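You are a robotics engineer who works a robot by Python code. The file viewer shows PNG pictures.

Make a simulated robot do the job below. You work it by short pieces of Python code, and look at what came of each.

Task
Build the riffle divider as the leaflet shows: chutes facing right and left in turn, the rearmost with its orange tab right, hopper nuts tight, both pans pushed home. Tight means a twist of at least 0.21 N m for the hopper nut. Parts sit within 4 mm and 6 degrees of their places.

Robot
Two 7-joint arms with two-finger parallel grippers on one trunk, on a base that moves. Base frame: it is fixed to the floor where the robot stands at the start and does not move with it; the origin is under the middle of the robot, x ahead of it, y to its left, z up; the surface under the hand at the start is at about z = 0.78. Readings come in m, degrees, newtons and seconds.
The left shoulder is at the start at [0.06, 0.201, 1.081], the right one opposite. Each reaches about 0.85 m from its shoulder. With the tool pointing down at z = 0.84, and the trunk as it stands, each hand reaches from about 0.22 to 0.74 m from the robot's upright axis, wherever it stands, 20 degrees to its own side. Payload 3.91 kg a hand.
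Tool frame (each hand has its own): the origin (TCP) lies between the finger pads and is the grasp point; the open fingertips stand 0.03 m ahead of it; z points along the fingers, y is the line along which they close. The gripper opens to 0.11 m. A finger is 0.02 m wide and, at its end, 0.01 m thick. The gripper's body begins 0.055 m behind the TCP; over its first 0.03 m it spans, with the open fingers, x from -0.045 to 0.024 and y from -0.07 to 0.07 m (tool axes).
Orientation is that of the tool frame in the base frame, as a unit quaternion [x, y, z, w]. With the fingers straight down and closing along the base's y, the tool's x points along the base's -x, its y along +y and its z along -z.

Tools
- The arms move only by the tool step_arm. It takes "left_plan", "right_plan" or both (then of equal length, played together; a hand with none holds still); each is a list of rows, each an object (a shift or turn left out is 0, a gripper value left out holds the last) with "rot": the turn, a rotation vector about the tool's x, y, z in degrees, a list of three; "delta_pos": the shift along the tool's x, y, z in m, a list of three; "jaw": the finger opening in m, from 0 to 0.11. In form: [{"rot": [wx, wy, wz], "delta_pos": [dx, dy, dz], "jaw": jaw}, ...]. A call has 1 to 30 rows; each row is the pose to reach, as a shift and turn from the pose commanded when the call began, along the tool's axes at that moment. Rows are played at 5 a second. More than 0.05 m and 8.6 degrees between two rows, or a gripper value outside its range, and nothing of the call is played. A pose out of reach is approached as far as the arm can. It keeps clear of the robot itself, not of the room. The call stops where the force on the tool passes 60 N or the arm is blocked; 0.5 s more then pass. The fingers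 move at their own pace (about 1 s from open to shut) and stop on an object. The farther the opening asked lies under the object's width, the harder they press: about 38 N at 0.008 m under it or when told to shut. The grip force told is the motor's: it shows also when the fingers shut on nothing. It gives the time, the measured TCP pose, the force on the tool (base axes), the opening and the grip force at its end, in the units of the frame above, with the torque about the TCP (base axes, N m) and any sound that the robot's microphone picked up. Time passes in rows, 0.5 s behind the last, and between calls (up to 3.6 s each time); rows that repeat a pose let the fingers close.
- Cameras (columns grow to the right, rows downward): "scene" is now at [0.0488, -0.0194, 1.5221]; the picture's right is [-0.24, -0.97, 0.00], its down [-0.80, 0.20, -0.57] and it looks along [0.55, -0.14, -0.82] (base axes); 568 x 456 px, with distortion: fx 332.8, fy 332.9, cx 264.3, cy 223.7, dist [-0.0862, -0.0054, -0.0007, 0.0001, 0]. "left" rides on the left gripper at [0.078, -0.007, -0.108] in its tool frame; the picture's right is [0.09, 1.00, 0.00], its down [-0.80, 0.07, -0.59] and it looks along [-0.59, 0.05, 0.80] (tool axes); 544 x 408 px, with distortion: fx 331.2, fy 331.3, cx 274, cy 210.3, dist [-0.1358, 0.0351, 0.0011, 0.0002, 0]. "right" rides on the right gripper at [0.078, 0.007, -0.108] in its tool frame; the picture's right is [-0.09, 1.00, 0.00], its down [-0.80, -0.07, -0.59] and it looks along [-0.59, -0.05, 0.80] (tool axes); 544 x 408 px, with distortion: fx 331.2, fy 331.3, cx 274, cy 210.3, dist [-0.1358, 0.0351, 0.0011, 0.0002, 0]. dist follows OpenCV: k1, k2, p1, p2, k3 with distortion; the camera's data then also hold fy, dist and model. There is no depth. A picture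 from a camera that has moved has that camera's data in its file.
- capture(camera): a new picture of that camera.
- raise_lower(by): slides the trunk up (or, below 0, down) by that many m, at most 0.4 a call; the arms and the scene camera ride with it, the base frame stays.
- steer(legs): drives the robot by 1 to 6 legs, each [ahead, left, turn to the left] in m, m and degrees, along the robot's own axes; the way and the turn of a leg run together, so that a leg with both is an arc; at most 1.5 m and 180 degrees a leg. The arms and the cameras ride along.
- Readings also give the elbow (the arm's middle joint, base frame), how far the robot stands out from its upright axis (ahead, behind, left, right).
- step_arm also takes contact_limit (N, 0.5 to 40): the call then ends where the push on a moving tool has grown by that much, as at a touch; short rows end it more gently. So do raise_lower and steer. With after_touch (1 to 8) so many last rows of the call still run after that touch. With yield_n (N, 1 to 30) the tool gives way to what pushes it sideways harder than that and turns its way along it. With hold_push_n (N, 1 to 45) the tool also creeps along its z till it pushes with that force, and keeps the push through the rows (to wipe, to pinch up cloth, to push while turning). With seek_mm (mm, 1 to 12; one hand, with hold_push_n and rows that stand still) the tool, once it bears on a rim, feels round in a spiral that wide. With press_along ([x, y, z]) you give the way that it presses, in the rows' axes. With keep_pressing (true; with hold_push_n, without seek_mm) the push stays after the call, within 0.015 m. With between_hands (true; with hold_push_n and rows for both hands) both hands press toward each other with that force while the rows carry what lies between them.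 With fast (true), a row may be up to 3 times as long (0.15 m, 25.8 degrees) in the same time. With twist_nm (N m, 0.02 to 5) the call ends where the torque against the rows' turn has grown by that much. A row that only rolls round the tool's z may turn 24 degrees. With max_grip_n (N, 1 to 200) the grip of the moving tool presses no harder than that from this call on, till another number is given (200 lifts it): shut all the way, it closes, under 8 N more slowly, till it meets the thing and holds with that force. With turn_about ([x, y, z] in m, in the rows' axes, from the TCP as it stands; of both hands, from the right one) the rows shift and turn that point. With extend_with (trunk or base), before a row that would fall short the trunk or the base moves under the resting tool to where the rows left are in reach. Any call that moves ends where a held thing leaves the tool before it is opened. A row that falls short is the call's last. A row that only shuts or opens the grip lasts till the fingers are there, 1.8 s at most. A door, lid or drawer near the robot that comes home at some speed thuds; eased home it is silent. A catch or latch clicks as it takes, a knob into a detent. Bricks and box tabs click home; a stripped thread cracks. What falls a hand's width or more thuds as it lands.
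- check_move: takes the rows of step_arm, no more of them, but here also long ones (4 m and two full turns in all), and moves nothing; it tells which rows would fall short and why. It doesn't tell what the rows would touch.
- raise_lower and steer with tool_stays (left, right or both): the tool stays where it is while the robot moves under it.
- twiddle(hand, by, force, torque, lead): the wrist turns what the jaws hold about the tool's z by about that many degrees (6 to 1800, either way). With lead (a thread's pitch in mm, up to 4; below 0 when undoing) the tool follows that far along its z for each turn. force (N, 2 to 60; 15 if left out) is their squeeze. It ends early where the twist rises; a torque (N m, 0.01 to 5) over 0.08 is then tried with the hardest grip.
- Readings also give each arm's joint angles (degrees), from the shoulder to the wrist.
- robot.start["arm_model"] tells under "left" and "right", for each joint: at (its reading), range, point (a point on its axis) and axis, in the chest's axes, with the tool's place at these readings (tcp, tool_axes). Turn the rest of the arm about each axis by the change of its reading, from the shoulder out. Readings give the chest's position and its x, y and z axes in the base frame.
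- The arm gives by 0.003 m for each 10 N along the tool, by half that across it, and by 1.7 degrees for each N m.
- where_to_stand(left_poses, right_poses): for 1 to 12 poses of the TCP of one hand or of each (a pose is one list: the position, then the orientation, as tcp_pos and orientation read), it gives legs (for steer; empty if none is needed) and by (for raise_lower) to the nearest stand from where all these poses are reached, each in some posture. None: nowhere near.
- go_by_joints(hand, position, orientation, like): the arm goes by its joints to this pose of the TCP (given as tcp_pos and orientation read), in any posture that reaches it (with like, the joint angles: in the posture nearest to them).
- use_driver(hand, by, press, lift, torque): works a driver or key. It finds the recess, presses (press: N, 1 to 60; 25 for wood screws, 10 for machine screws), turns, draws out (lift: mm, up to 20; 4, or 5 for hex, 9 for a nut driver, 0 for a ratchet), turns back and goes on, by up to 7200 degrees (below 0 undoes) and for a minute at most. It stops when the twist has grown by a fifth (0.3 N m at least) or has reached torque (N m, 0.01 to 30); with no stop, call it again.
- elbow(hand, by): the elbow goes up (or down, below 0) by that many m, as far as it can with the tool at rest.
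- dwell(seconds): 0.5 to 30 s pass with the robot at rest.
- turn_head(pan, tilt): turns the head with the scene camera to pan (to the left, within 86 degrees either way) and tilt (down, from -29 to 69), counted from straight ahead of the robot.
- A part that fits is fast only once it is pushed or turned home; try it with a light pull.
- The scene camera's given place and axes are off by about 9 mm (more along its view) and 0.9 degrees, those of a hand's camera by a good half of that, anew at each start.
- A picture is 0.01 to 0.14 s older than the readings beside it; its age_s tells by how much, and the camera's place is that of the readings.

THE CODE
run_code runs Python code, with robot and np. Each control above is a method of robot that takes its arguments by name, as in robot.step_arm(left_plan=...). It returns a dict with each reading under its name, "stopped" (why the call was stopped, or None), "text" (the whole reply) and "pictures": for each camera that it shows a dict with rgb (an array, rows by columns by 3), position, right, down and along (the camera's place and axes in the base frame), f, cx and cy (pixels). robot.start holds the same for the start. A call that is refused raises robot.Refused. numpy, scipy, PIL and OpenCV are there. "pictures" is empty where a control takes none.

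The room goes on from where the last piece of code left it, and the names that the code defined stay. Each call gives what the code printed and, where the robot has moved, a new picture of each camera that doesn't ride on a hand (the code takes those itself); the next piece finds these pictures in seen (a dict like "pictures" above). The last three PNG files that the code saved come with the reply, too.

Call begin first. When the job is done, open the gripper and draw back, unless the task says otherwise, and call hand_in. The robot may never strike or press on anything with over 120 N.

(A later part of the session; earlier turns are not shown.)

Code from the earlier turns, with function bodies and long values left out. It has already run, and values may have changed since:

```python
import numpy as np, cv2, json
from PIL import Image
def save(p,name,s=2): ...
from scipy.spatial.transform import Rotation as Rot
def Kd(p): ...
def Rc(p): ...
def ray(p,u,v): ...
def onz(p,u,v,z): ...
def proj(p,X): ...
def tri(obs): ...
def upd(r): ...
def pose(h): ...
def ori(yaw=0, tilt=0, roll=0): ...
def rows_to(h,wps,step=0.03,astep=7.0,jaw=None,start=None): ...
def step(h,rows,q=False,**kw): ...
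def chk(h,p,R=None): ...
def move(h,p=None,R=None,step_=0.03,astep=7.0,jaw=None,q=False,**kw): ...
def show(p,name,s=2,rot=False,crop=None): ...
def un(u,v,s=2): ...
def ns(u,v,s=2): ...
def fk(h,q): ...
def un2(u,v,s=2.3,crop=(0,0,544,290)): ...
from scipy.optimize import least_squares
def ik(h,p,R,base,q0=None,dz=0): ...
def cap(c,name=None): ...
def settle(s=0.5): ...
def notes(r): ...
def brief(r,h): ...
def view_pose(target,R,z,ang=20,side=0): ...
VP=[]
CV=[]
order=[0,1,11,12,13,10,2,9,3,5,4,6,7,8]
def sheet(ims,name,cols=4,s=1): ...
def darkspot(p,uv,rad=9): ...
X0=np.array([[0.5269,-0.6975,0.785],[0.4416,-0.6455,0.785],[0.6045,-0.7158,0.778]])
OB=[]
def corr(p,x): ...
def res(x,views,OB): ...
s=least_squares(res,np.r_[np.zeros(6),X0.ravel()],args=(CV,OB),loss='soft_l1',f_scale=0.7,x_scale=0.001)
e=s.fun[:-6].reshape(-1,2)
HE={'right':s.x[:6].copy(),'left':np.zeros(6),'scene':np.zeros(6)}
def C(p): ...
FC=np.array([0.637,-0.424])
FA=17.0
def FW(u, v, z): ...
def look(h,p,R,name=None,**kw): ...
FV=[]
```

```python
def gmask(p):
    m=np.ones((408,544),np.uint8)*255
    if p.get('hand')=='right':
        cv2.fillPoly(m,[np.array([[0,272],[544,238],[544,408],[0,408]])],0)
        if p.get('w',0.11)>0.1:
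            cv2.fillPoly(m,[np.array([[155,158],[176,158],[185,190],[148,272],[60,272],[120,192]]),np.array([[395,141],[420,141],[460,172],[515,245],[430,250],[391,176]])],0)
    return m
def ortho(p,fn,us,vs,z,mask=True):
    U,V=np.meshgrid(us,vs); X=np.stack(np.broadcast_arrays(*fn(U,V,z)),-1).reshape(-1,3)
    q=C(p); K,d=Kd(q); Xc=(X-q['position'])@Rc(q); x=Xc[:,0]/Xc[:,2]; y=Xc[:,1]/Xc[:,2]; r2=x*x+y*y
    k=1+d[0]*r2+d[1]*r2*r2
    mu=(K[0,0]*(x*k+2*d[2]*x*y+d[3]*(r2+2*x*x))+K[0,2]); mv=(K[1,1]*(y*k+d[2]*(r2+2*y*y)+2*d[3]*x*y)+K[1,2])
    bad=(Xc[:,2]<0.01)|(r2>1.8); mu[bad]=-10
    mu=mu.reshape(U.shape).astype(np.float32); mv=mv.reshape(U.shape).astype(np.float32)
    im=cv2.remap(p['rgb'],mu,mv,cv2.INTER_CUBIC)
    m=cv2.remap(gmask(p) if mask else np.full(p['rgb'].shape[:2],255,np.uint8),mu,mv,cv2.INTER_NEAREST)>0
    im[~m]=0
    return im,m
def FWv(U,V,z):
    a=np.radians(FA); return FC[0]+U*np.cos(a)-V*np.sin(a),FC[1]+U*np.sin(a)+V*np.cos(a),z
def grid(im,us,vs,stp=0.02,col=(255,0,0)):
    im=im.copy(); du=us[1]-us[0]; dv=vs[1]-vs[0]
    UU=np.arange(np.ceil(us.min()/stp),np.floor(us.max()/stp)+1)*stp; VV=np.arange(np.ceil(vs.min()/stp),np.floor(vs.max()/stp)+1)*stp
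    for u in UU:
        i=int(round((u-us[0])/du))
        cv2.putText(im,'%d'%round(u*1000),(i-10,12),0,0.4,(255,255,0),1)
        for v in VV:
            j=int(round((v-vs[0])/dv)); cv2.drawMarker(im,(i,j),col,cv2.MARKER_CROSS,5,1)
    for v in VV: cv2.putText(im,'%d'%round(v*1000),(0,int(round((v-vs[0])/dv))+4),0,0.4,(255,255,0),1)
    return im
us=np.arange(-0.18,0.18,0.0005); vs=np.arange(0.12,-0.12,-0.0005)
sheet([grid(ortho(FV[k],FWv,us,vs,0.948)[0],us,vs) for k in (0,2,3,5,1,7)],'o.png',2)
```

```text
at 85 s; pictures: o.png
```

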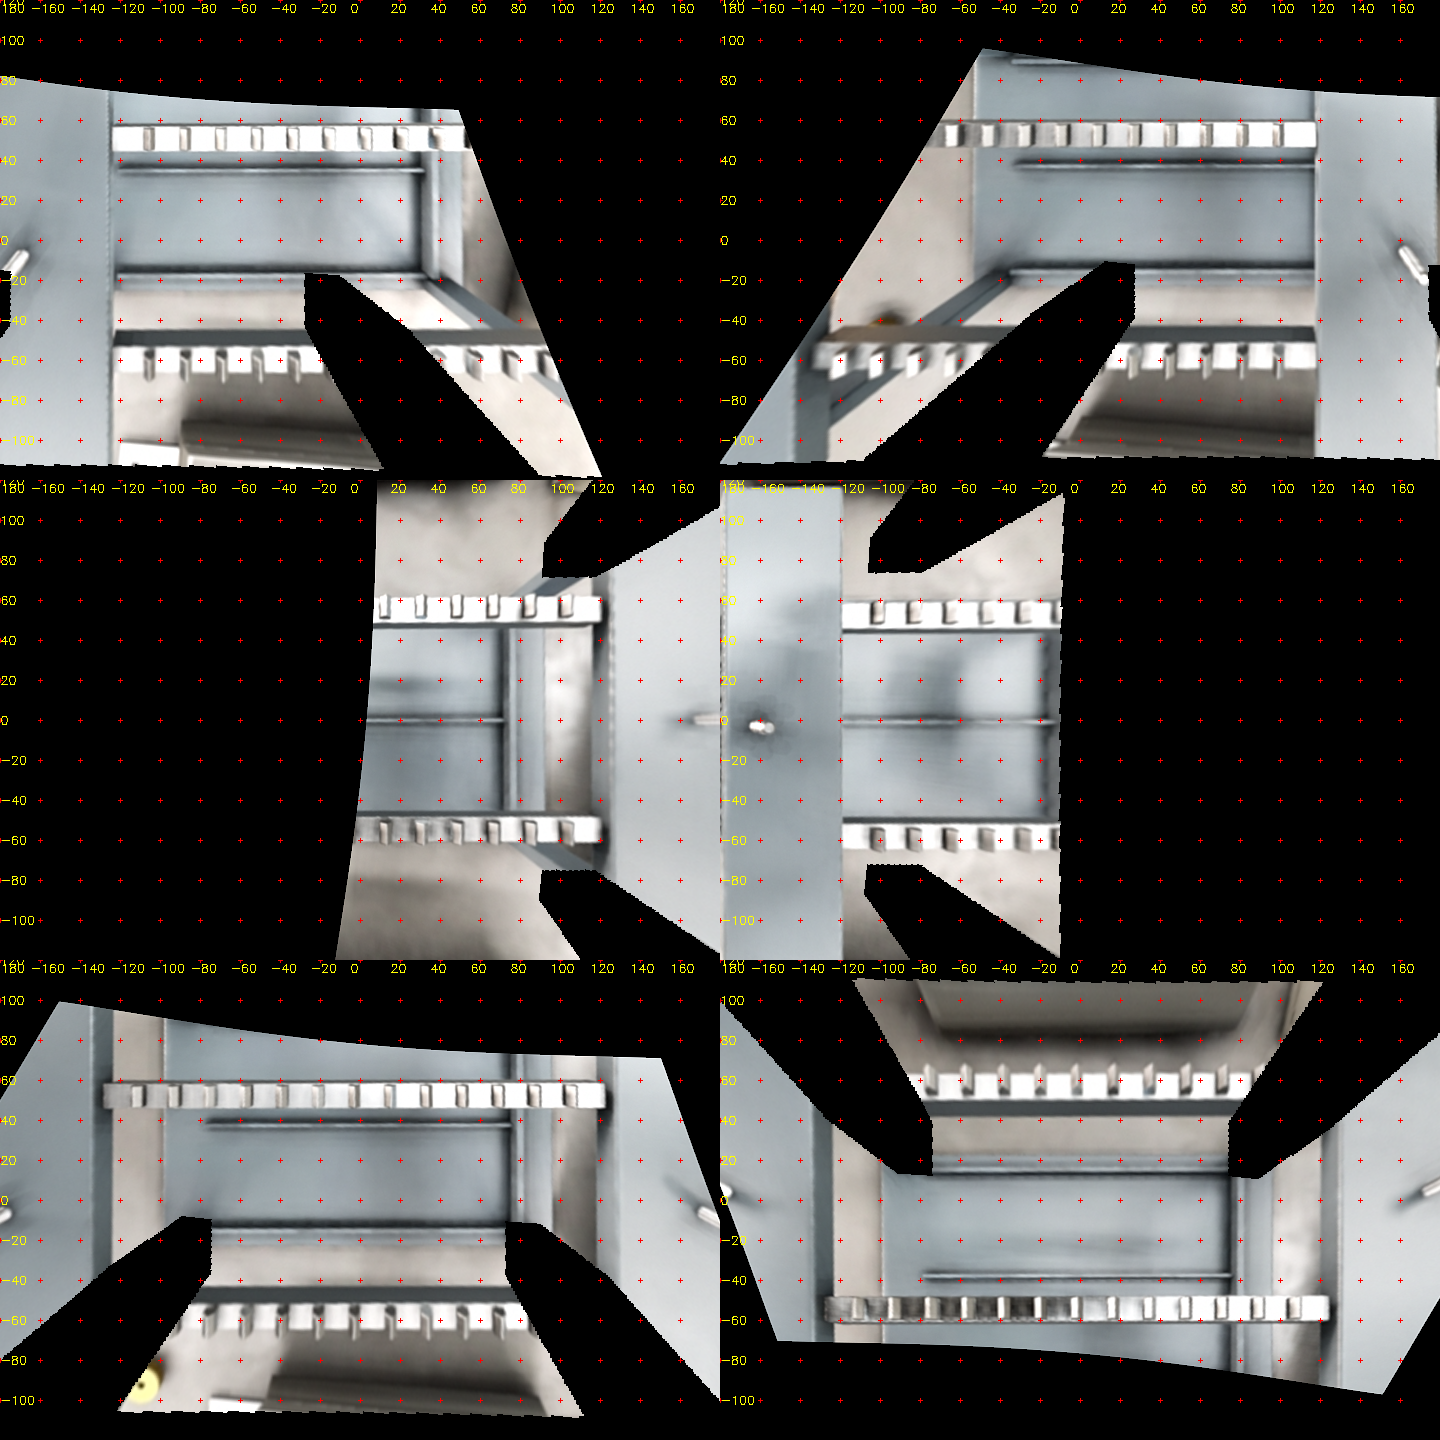

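```python
us=np.arange(-0.135,0.135,0.00018); 
ims=[]
for k,(a,b) in [(0,(0.066,0.040)),(1,(0.066,0.040)),(2,(0.066,0.040)),(7,(0.070,0.044)),(6,(-0.040,-0.066)),(7,(-0.040,-0.066)),(8,(-0.040,-0.066)),(1,(-0.044,-0.070))]:
    vs=np.arange(a,b-1e-6,-0.00018)[:144]
    ims.append(grid(ortho(FV[k],FWv,us,vs,0.955)[0],us,vs,0.01))
sheet(ims,'o.png',1)
```

```text
at 85 s; pictures: o.png
```

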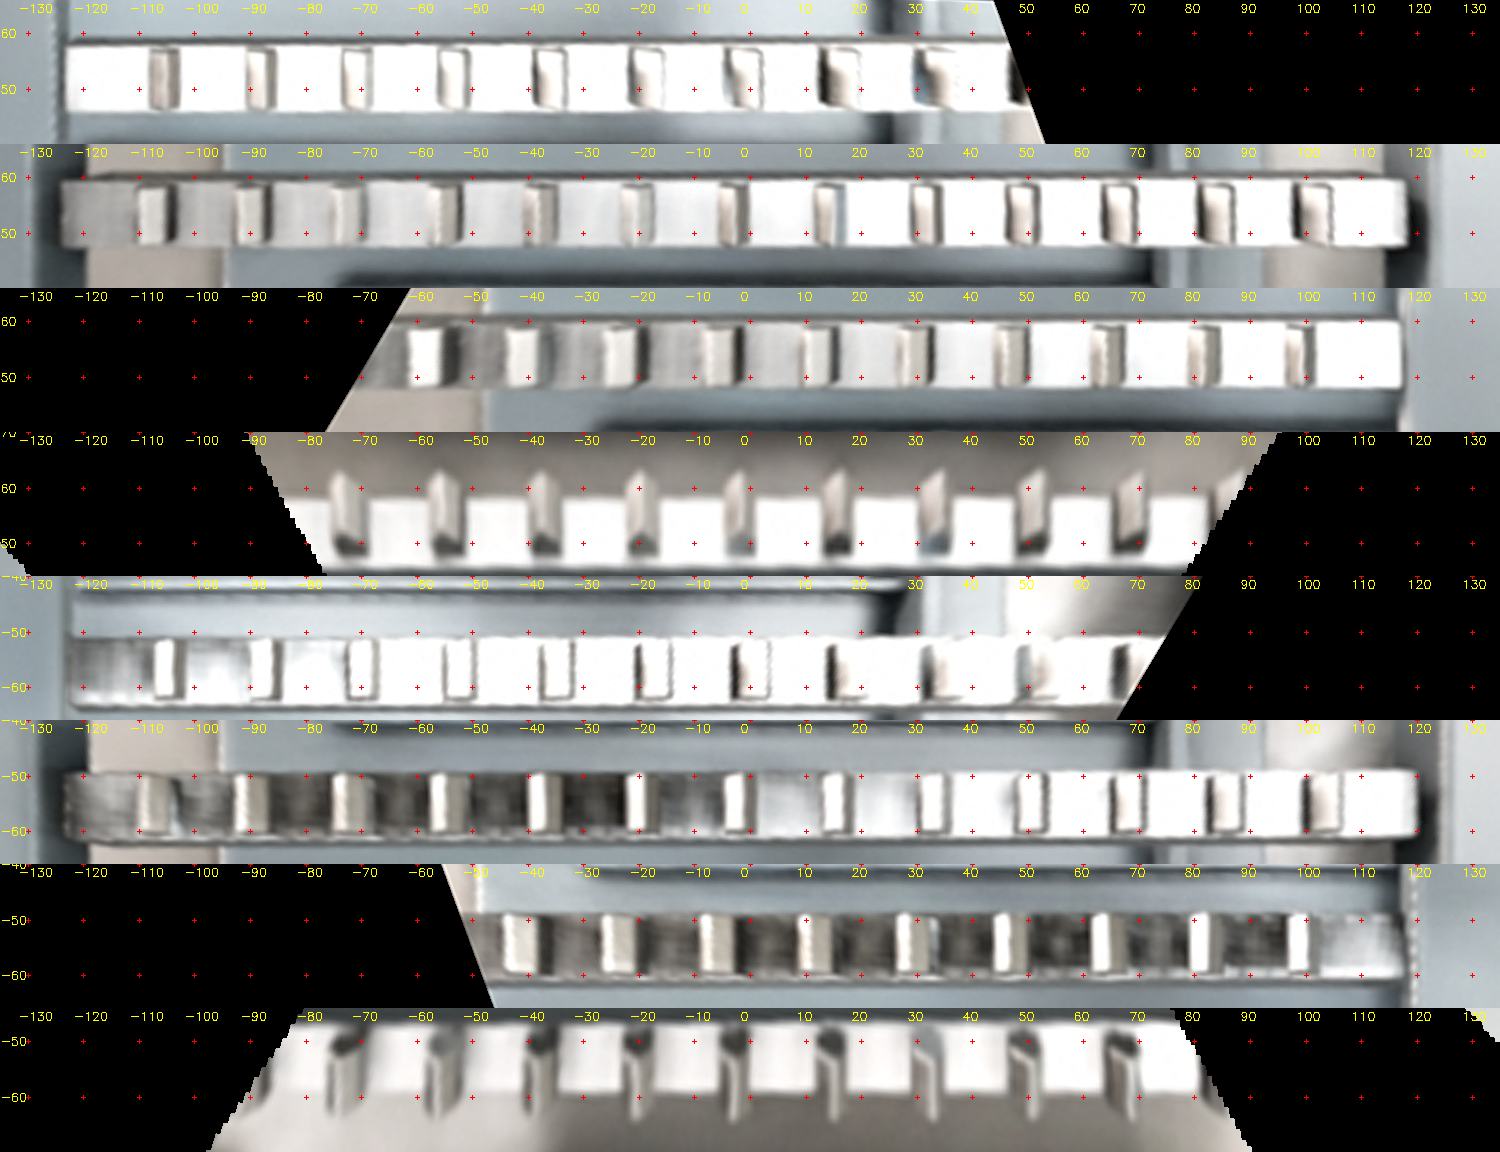

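```python
FC=FW(-0.0027,-0.001,0)[:2]; FA=17.55; print(FC)
def mk(c,a):
    a=np.radians(a); c=np.array(c[:2])
    return lambda u,v,z: (c[0]+u*np.cos(a)-v*np.sin(a),c[1]+u*np.sin(a)+v*np.cos(a),z)
K2=mk([0.519,-0.03],15.6)   # origin on the orange tab row
move('right',FW(0,0.03,1.07),ori(FA+60),q=True)
RV=[]
for u,v,z,yaw,tl in [(0.06,0.02,1.03,90,0),(-0.06,0.02,1.03,90,0),(-0.11,0.05,1.02,0,0),(0.0,0.05,1.02,0,0),(0.10,0.05,1.02,0,0),(0.06,0.04,1.03,-90,0),(-0.06,0.04,1.03,-90,0)]:
    RV.append(look('right',np.array(K2(u,v,z)),ori(15.6+yaw,tl)))
sheet([c['rgb'][:280] for c in RV],'sh.png',3)
show(RV[1],'a.png',2.5,False,(0,0,544,280)); show(RV[6],'b.png',2.5,False,(0,0,544,280))
```

```text
[ 0.6347 -0.4257]
at 106 s; pictures: scene, sh.png, a.png, b.png
```

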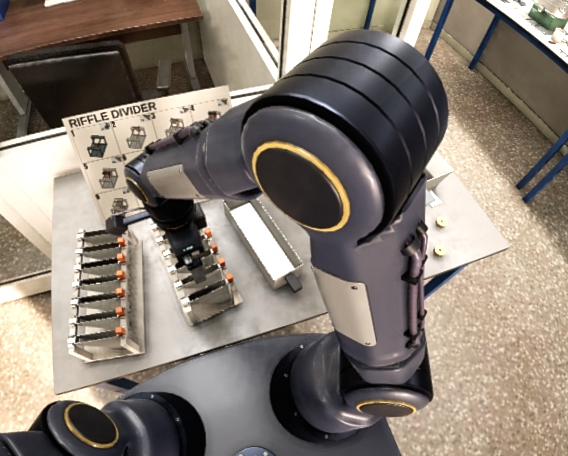

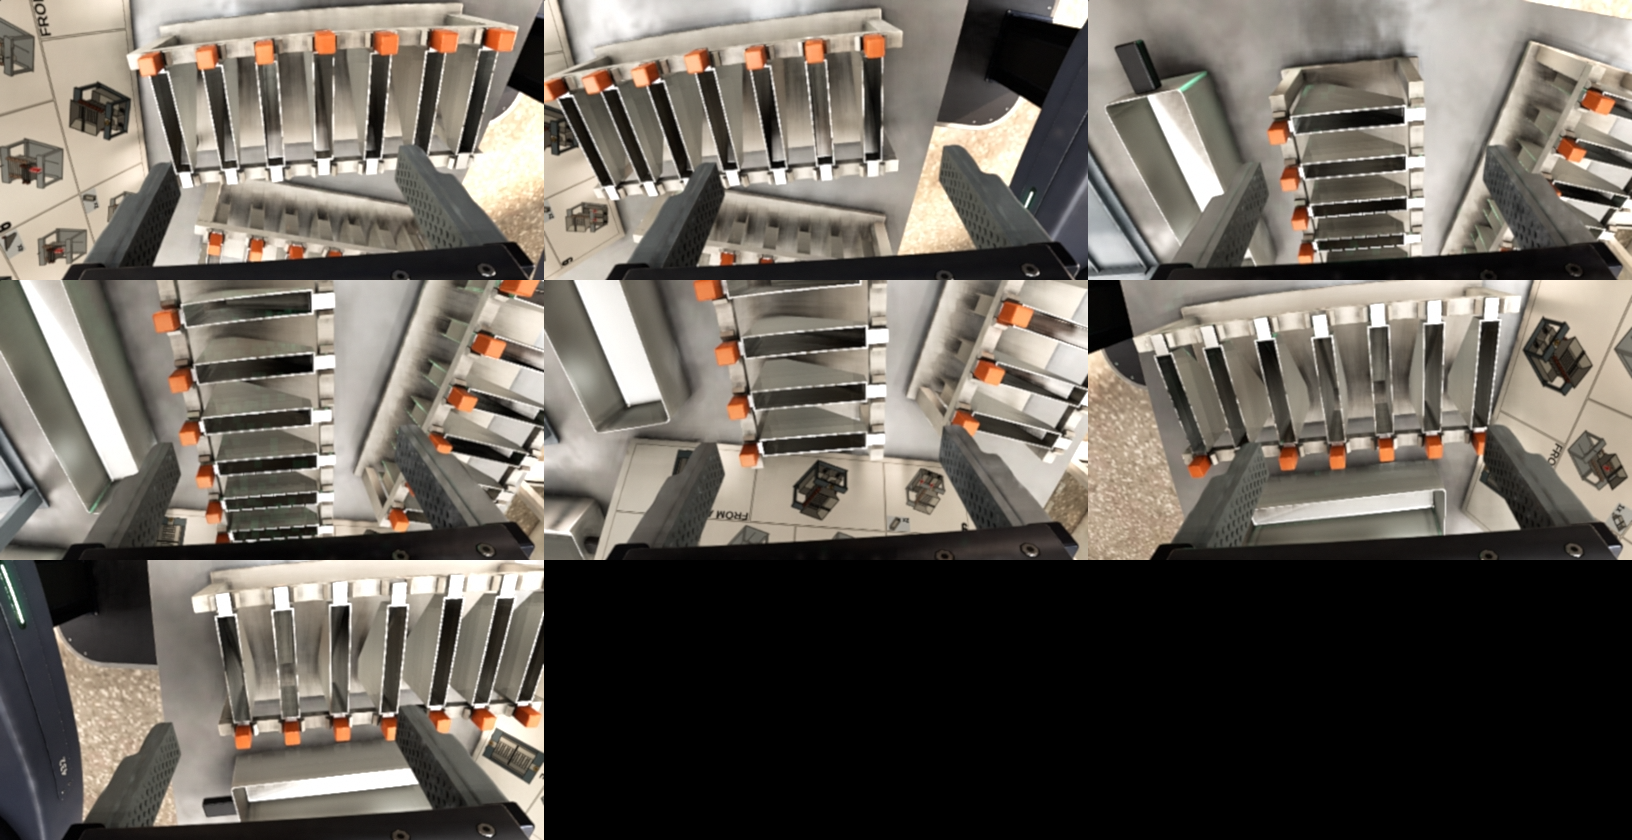

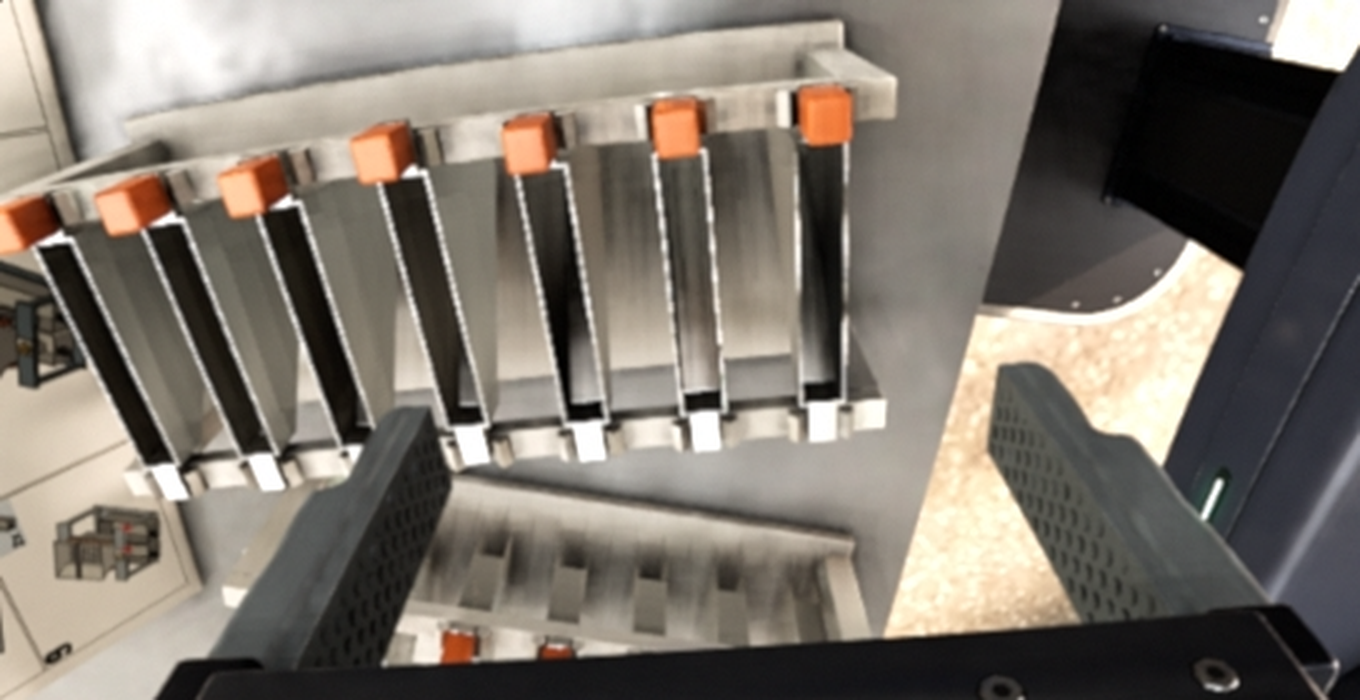

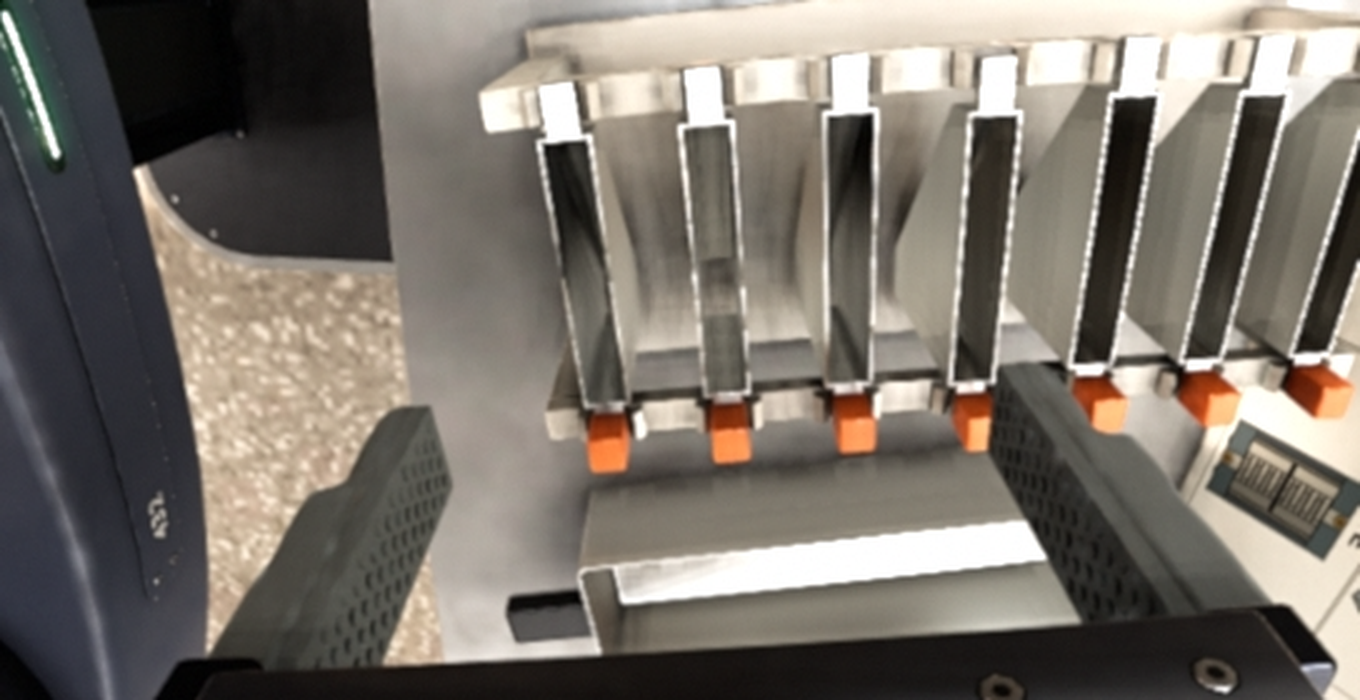

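```python
def n25(u,v): return ((u+0.5)/2.5-0.5,(v+0.5)/2.5-0.5)
a,b=C(RV[1]),C(RV[6])
def inK(X,K):
    o=np.array(K(0,0,0)); eu=np.array(K(1,0,0))-o; ev=np.array(K(0,1,0))-o
    return np.array([(X-o)@eu,(X-o)@ev,X[2]])
for n,p1,p2 in [('lug tip c2',(707,449),(700,68)),('lug tip c3',(592,459),(849,55)),('body end c2',(703,411),(706,123)),('orange top c2',(676,131),(732,445))]:
    X,e=tri([(a,*n25(*p1)),(b,*n25(*p2))]); print(n,inK(X,K2),e)
us=np.arange(-0.15,0.15,0.0004); vs=np.arange(0.14,-0.03,-0.0004)
sheet([grid(ortho(RV[k],K2,us,vs,0.912)[0],us,vs,0.02) for k in (0,1,5,6,3,2)],'o.png',2)
```

```text
lug tip c2 [-0.0572  0.0939  0.8847] [0.5, 0.5]
lug tip c3 [-0.0139  0.0939  0.8846] [0.8, 0.8]
body end c2 [-0.0569  0.0782  0.8837] [0.4, 0.4]
orange top c2 [-0.0569 -0.0229  0.9036] [0.2, 0.2]
at 106 s; pictures: o.png
```

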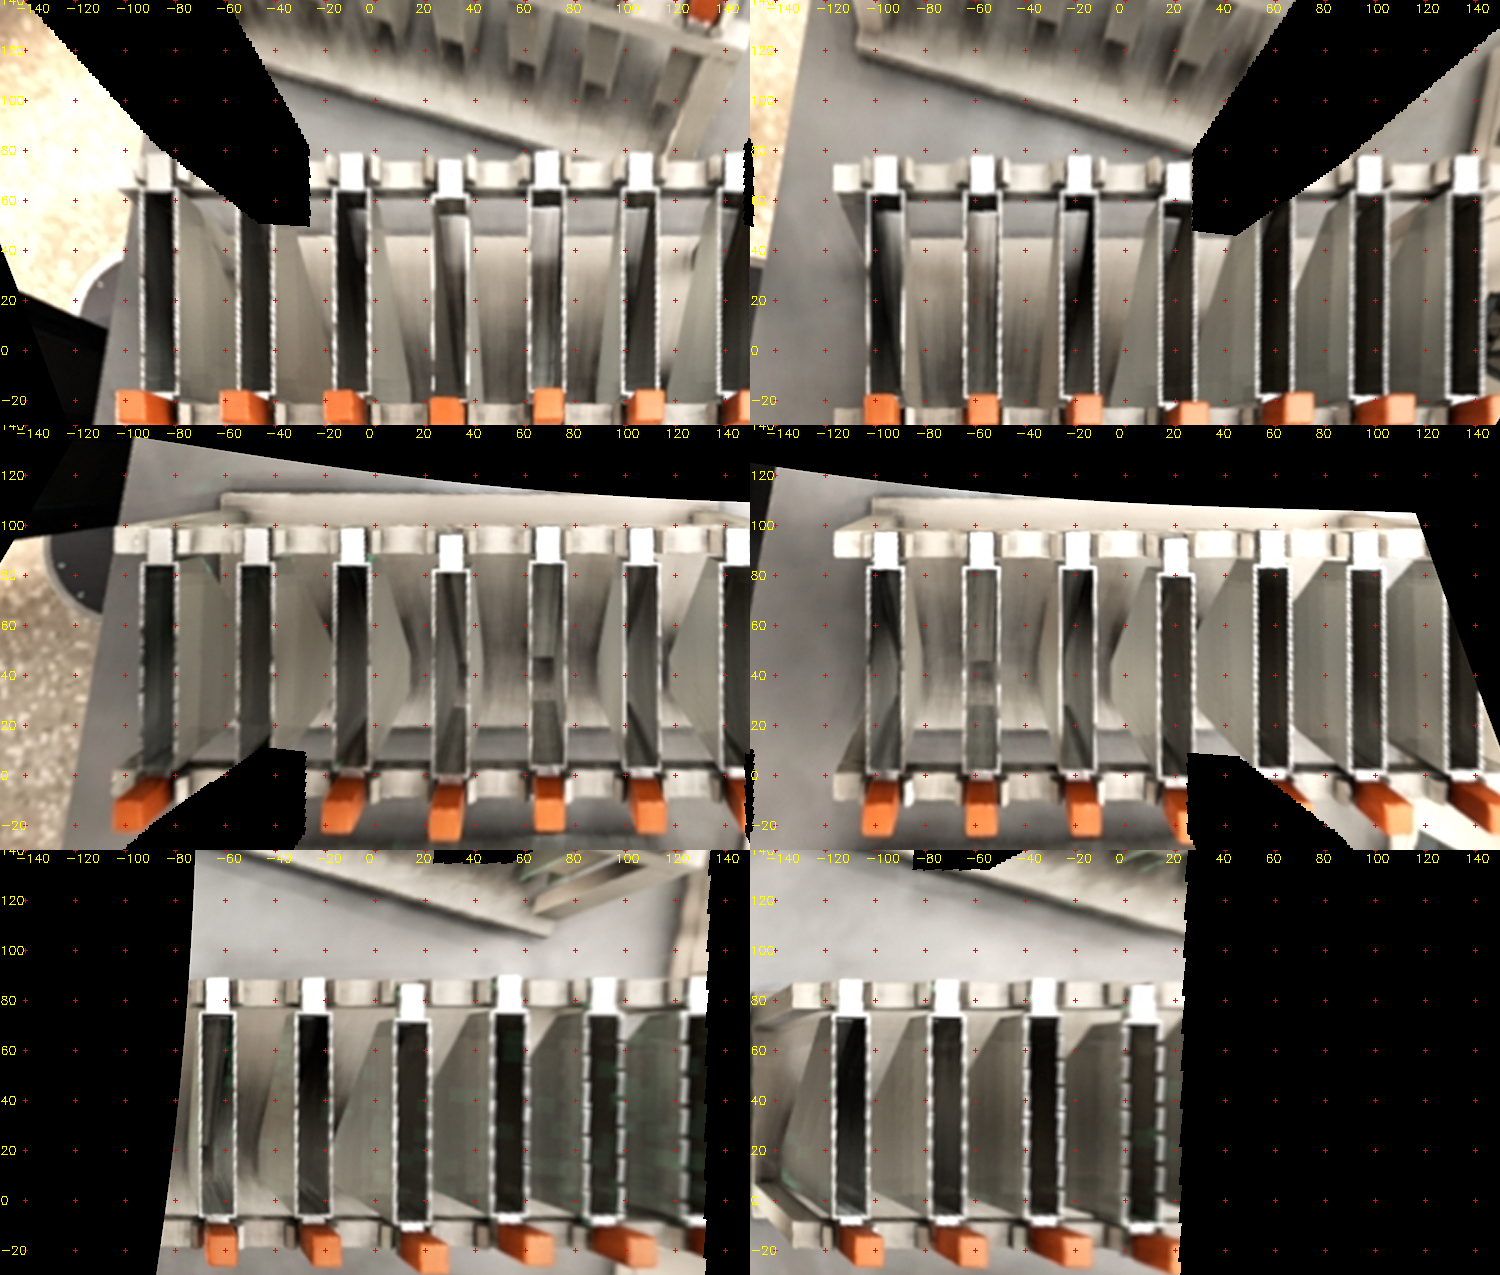

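```python
us=np.arange(-0.12,0.18,0.0004); vs=np.arange(0.11,-0.05,-0.0004)
sheet([grid(ortho(RV[k],K2,us,vs,0.884)[0],us,vs,0.02) for k in (0,1,5,6,3,2)],'o.png',2)
def orange(p):
    im=p['rgb'].astype(np.float32); R,G,B=im[...,0],im[...,1],im[...,2]
    return (R-B)/(R+B+G+30)*3, (R-G)/(R+B+G+30)*3
o1,o2=orange(RV[1]); 
im=np.concatenate([RV[1]['rgb'][20:100,150:370],np.repeat((np.clip(o1[20:100,150:370],0,1.3)*190).astype(np.uint8)[...,None],3,2)],0)
Image.fromarray(im).resize((1320,960),Image.BICUBIC).save('a.png')
```

```text
at 106 s; pictures: o.png, a.png
```

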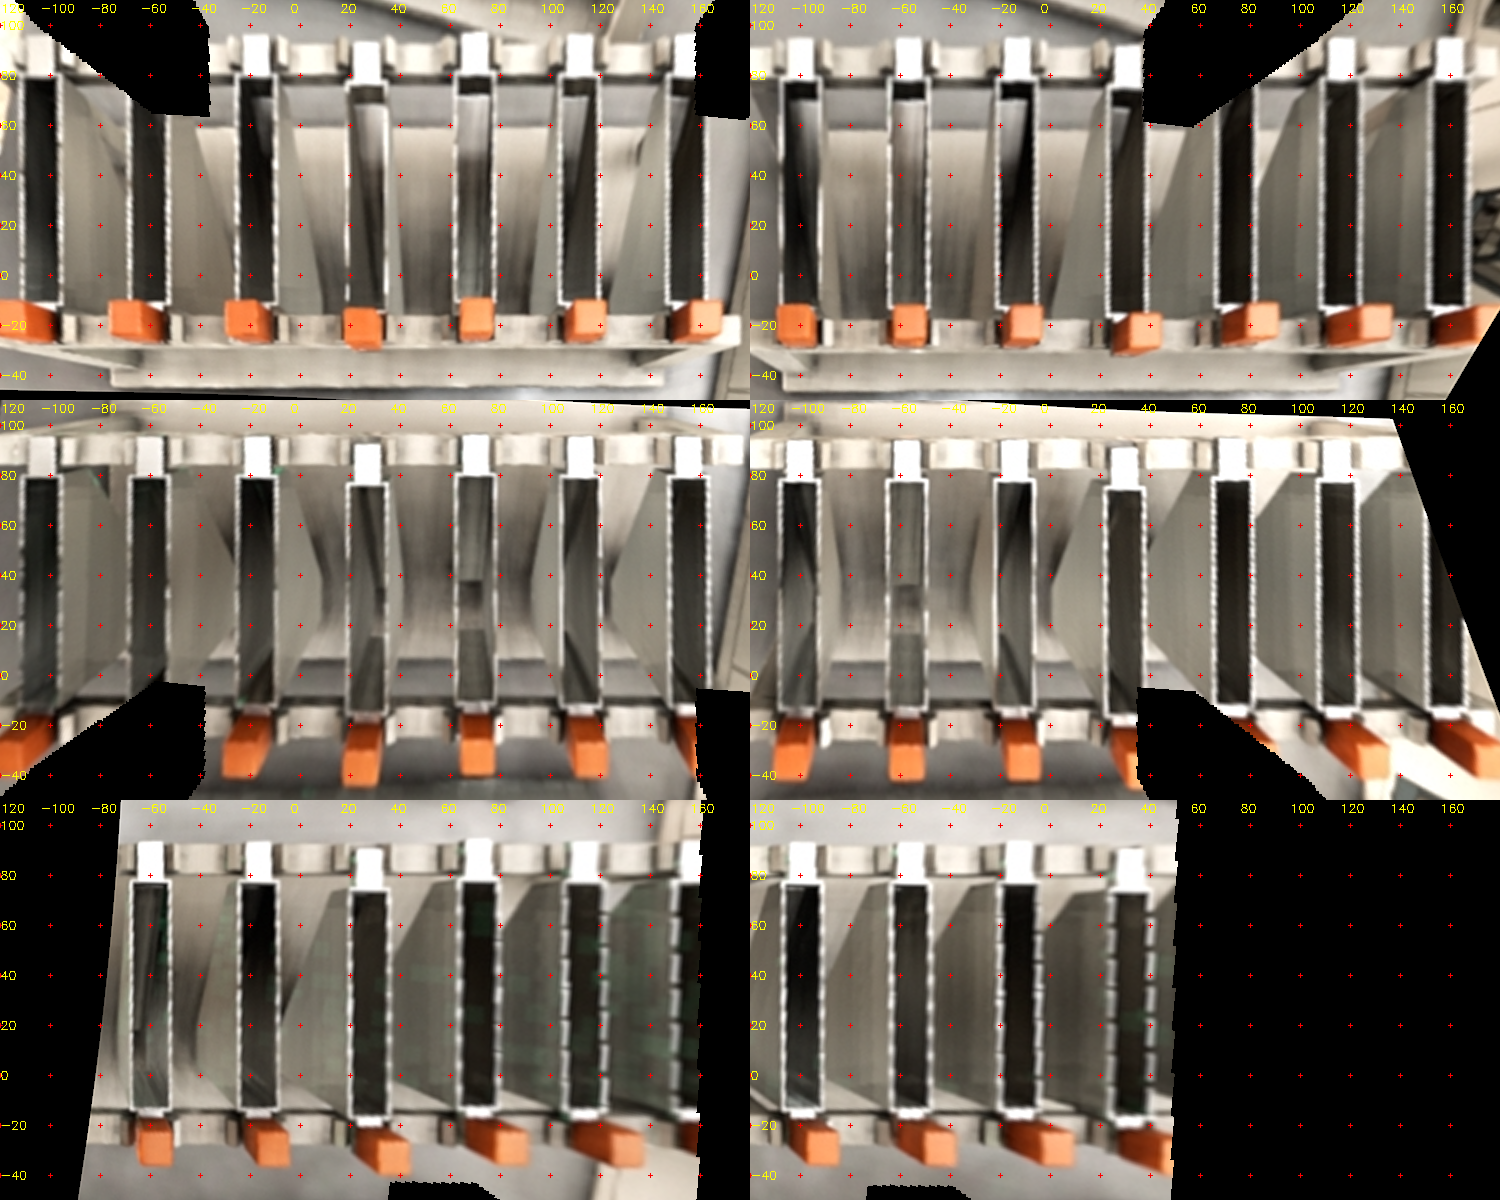

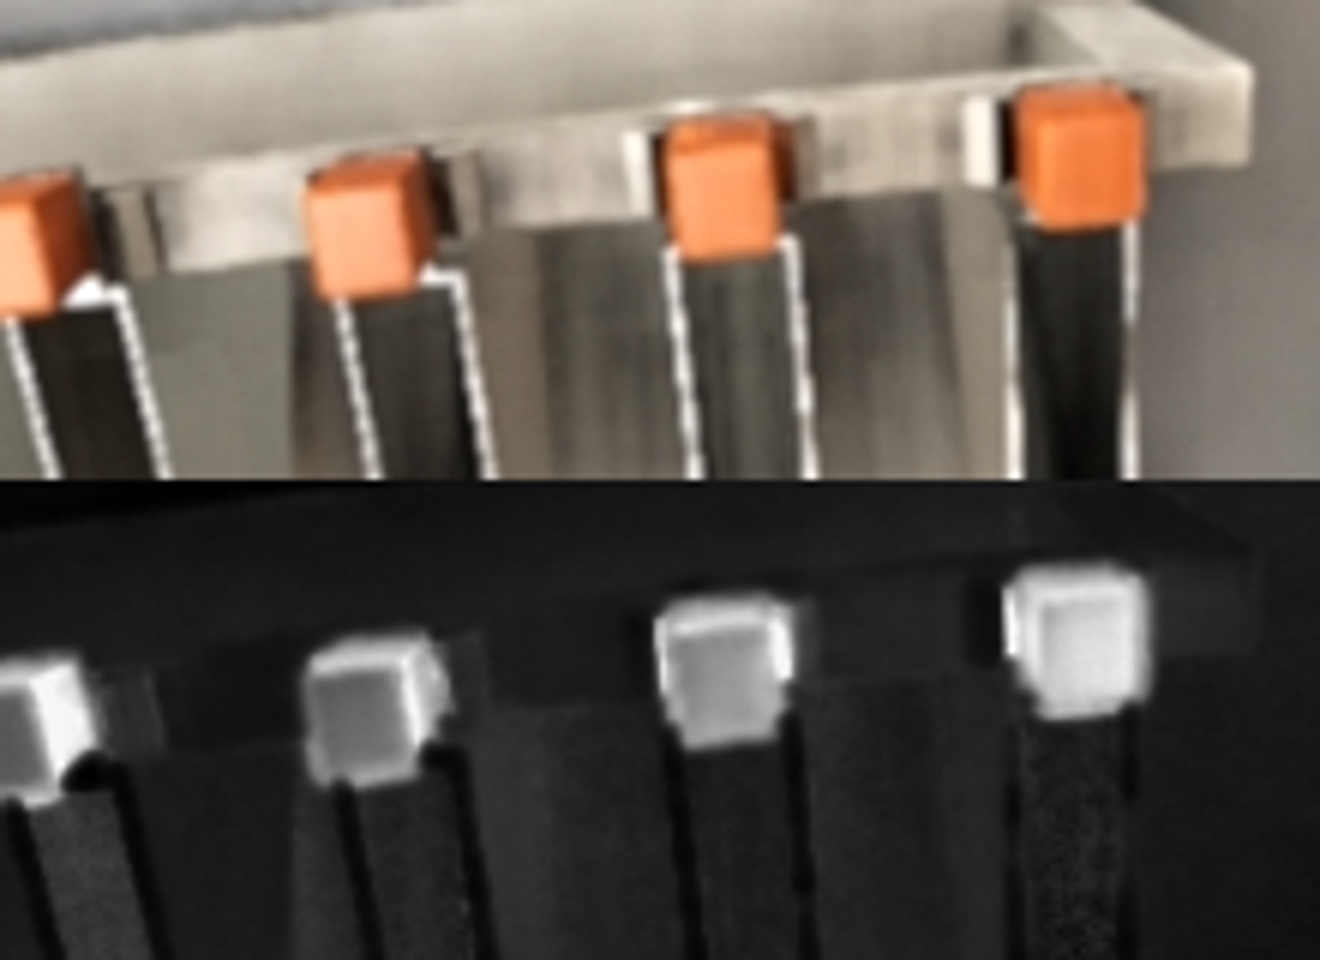

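```python
K1=mk([0.46,0.16],-0.8)
RV1=[]
for u,v,z,yaw,tl in [(-0.06,0.02,1.02,-90,0),(0.08,0.02,1.02,-90,0),(0.08,0.0,0.98,0,0),(-0.02,-0.03,0.98,0,0),(-0.09,0.02,1.05,0,0),(-0.06,-0.03,0.99,90,0),(0.02,-0.01,0.98,90,0),(0.10,-0.04,1.0,90,0),(0.03,-0.10,1.08,90,0)]:
    RV1.append(look('right',np.array(K1(u,v,z)),ori(-0.8+yaw,tl)))
for u,v,z,yaw,tl in [(0.03,-0.08,1.08,90,0),(0.12,-0.04,0.98,90,0),(0.03,-0.01,0.98,90,0),(-0.06,-0.04,0.98,90,0)]:
    RV.append(look('right',np.array(K2(u,v,z)),ori(15.6+yaw,tl)))
sheet([c['rgb'][:280] for c in RV1+RV[7:]],'sh.png',3)
```

```text
at 136 s; pictures: scene, sh.png
```

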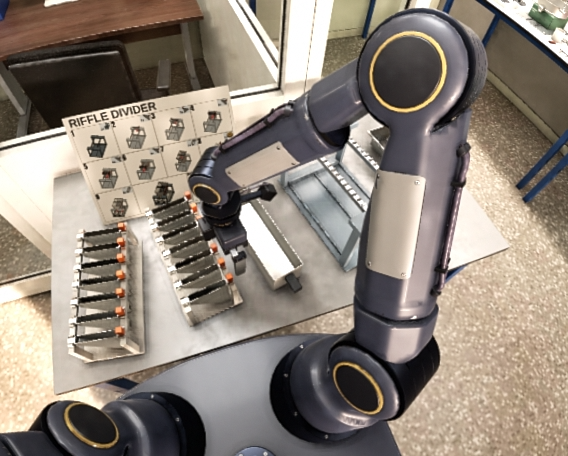

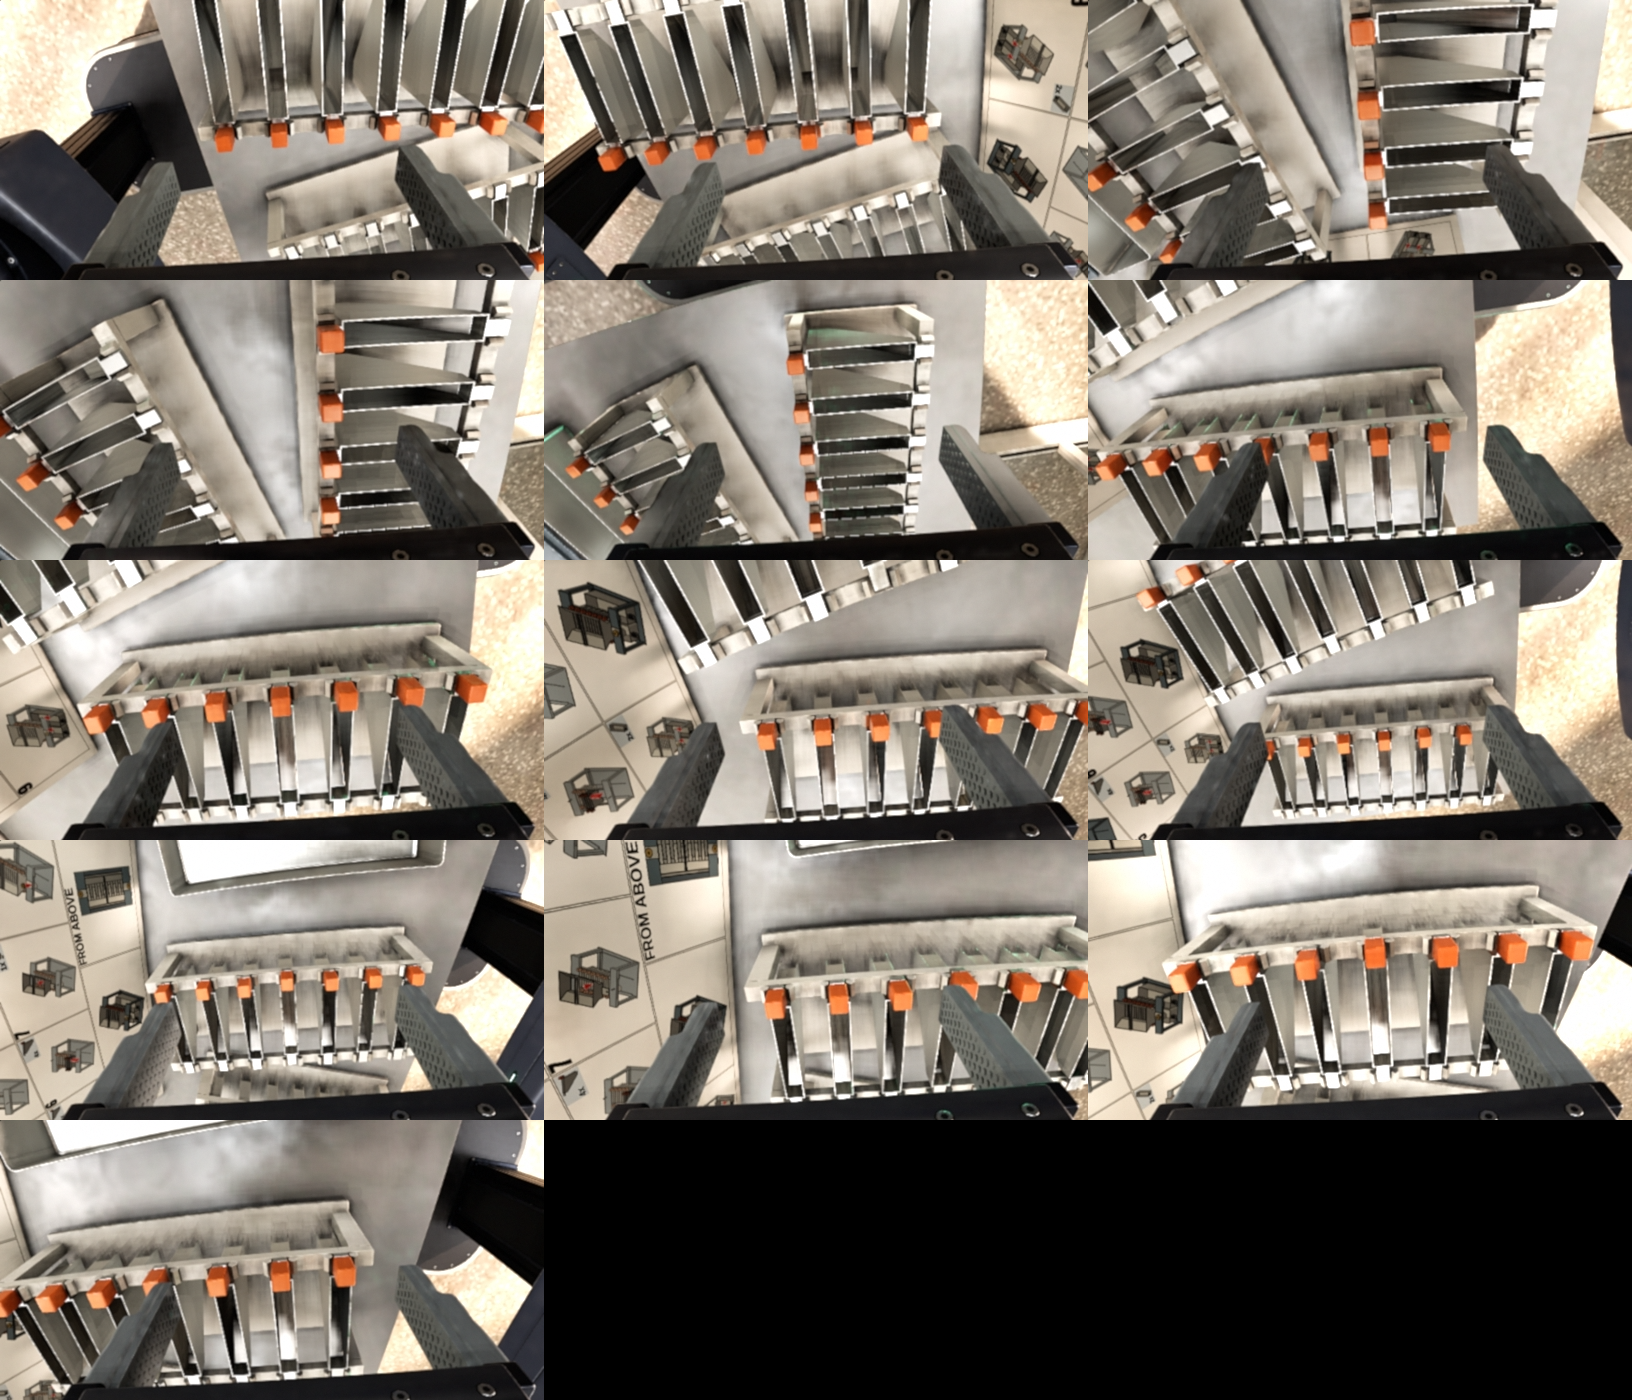

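```python
TH=np.arange(12)*np.pi/6+0.09; ND=np.c_[np.cos(TH),np.sin(TH)]
def blobs(p,usemask=True):
    im=p['rgb'].astype(np.float32); R,G,B=im[...,0],im[...,1],im[...,2]
    o=(R-B)*((R-G)>25); o=cv2.resize(o,None,fx=4,fy=4,interpolation=cv2.INTER_CUBIC)
    m=(o>100).astype(np.uint8); gm=cv2.resize(gmask(p),None,fx=4,fy=4,interpolation=cv2.INTER_NEAREST)>0
    cs,_=cv2.findContours(m,cv2.RETR_EXTERNAL,cv2.CHAIN_APPROX_NONE); out=[]
    for c in cs:
        if cv2.contourArea(c)<16*100: continue
        c=c[:,0]
        if c[:,0].min()<12 or c[:,1].min()<12 or c[:,0].max()>544*4-12: continue
        if usemask and not gm[c[:,1],c[:,0]].all(): continue
        c=(c+0.5)/4-0.5; out.append(((c@ND.T).max(0),c.mean(0)))
    return out
CN=np.array([[i,j,k] for i in(-.5,.5) for j in(-.5,.5) for k in(0,-1)])
def boxpts(xy,z,yaw,dims):
    return Rot.from_euler('z',yaw).apply(CN*dims)+[xy[0],xy[1],z]
T0=[np.array(K2(u,-0.022,0))[:2] for u in 0.027+0.042*np.arange(-3,4)]
# rack 1 first guess
for c in RV1[:2]+RV1[6:7]:
    print([inK(onz(C(c),*m,0.90),K1)[:2].round(4).tolist() for h,m in sorted(blobs(c),key=lambda b:b[1][0])])
```

```text
[[-0.1053, -0.0038], [-0.0626, -0.0036], [-0.0195, -0.0041], [0.0235, -0.0043], [0.0655, -0.0038], [0.1081, -0.0037]]
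[[-0.1084, -0.0021], [-0.0655, -0.0021], [0.0199, -0.0027], [0.0633, -0.0022], [0.1055, -0.0026], [0.1486, -0.0025]]
[[0.1517, -0.0048], [0.0672, -0.0046], [0.024, -0.0044], [-0.0185, -0.0044], [-0.1039, -0.0044]]
at 136 s; pictures: none, as the robot has not moved
```

```python
T0=[np.array(K2(u,-0.022,0))[:2] for u in 0.027+0.042*np.arange(-3,4)]+[np.array(K1(u,-0.004,0))[:2] for u in 0.022+0.042*np.arange(-3,4)]
T0=np.array(T0)
def projf(q,X):
    d=q['dist']; Xc=(X-q['position'])@np.array([q['right'],q['down'],q['along']]).T; x=Xc[...,0]/Xc[...,2]; y=Xc[...,1]/Xc[...,2]; r2=x*x+y*y; k=1+d[0]*r2+d[1]*r2*r2
    return np.stack([q['f']*(x*k+2*d[2]*x*y+d[3]*(r2+2*x*x))+q['cx'], q['fy']*(y*k+d[2]*(r2+2*y*y)+2*d[3]*x*y)+q['cy']],-1)
VV=RV+RV1; BO=[]
for k,c in enumerate(VV):
    pr=projf(C(c),np.c_[T0,np.full(14,0.90)])
    for h,m in blobs(c):
        d=np.linalg.norm(pr-m,axis=1)
        if d.min()<14: BO.append((k,d.argmin(),h))
print(len(BO))
def resj(x,pv=False):
    he=x[:6]; T=x[6:34].reshape(14,2); z=x[34]; dims=x[35:38]; dil=x[38]*1000; N=x[39:48].reshape(3,3); yw=x[48:50]
    cs=[corr(c,he) for c in VV]; cn=[corr(c,he) for c in CV]
    if pv:
        P=x[50:].reshape(-1,6); cs=[corr(c,P[i]) for i,c in enumerate(cs)]; cn=[corr(c,P[len(VV)+i]) for i,c in enumerate(cn)]
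    B=[boxpts(T[j],z,yw[j//7],dims) for j in range(14)]
    r=[((projf(cs[k],B[j])@ND.T).max(0)+dil-h)*0.5 for k,j,h in BO]
    r+=[(projf(cn[k],N[j])-s_)*1.5 for k,j,s_ in OB]
    if pv: r.append((P/np.r_[[0.0004]*3,[0.0015]*3]).ravel()*0.3)
    return np.concatenate(r)
x0=np.r_[HE['right'],T0.ravel(),0.908,0.011,0.012,0.02,0,s.x[6:],np.radians([15.6,-0.8])]
s2=least_squares(resj,x0,loss='soft_l1',f_scale=0.5,x_scale=0.001,max_nfev=30)
def rep(s2):
    x=s2.x; print('he',x[:3]*1000,np.degrees(x[3:6]),'z',x[34],'dims',x[35:38],'dil',x[38]*1000,'nuts',x[39:48],np.degrees(x[48:50]))
    e=s2.fun[:len(BO)*12].reshape(-1,12)*2; print('rms',e.std(), 'nuts',s2.fun[len(BO)*12:len(BO)*12+2*len(OB)].std()/1.5)
    sh=e@ND/6
    print([(k,sh[[i for i,b in enumerate(BO) if b[0]==k]].mean(0).round(1).tolist()) for k in range(len(VV))])
    T=x[6:34].reshape(14,2)
    print(np.array([inK(np.r_[t,0],K2 if j<7 else K1)[:2] for j,t in enumerate(T)]).T*1000)
rep(s2)
```

```text
112
he [-6.6735  1.9577 -8.9332] [ 0.1517  0.3552 -0.2682] z 0.9095962668547387 dims [0.0115 0.0125 0.015 ] dil -1.0294825297136538 nuts [ 0.5227 -0.6991  0.7965  0.4381 -0.6487  0.7963  0.6014 -0.7188  0.7859] [17.0789  1.438 ]
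rms 1.702419579985177 nuts 0.5849114831912223
[(0, [-0.0, -0.1]), (1, [1.2, 0.5]), (2, [-0.2, 0.1]), (3, [0.6, 0.7]), (4, [-0.0, -0.2]), (5, [-0.1, 0.5]), (6, [-0.6, 0.7]), (7, [0.2, 0.7]), (8, [0.2, -0.1]), (9, [-0.2, -0.5]), (10, [-2.0, 1.7]), (11, [0.7, -0.7]), (12, [1.2, -0.4]), (13, [0.5, -2.4]), (14, [-1.4, -1.1]), (15, [0.9, -2.2]), (16, [-0.3, 1.4]), (17, [2.3, 1.2]), (18, [-0.3, -1.3]), (19, [0.2, -0.7])]
[[ -98.8268  -57.2111  -14.8428   28.1401   70.0646  110.7915  152.6505 -103.6766  -62.0196  -19.6035   22.6923   64.9326  105.75    148.1056]
 [ -21.8626  -21.6386  -21.1194  -23.6322  -19.594   -19.6283  -19.1863   -4.1251   -3.0156   -3.2508   -2.7978   -2.5532   -2.2187   -2.1632]]
at 136 s; pictures: none, as the robot has not moved
```

```python
def overlay(c,boxes,s=4,crop=None,q=None,col=(0,255,0)):
    im=cv2.resize(c['rgb'],None,fx=s,fy=s,interpolation=cv2.INTER_CUBIC); q=q or C(c)
    for B in boxes:
        P=((projf(q,B)+0.5)*s-0.5)
        for i in range(8):
            for j in range(i):
                if bin(i^j).count('1')==1: cv2.line(im,tuple(np.round(P[i]*16).astype(int)),tuple(np.round(P[j]*16).astype(int)),col,1,cv2.LINE_AA,4)
    if crop: im=im[crop[1]*s:crop[3]*s,crop[0]*s:crop[2]*s]
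    return im
x=s2.x; T=x[6:34].reshape(14,2); B=[boxpts(T[j],x[34],x[48+j//7],x[35:38]) for j in range(14)]
sheet([overlay(VV[k],B,4,cr,corr(VV[k],x[:6])) for k,cr in [(1,(0,25,380,95)),(6,(150,140,530,210)),(10,(0,125,380,195)),(17,(60,110,440,180)),(11,(170,105,544,175))]],'a.png',1)
```

```text
at 136 s; pictures: a.png
```

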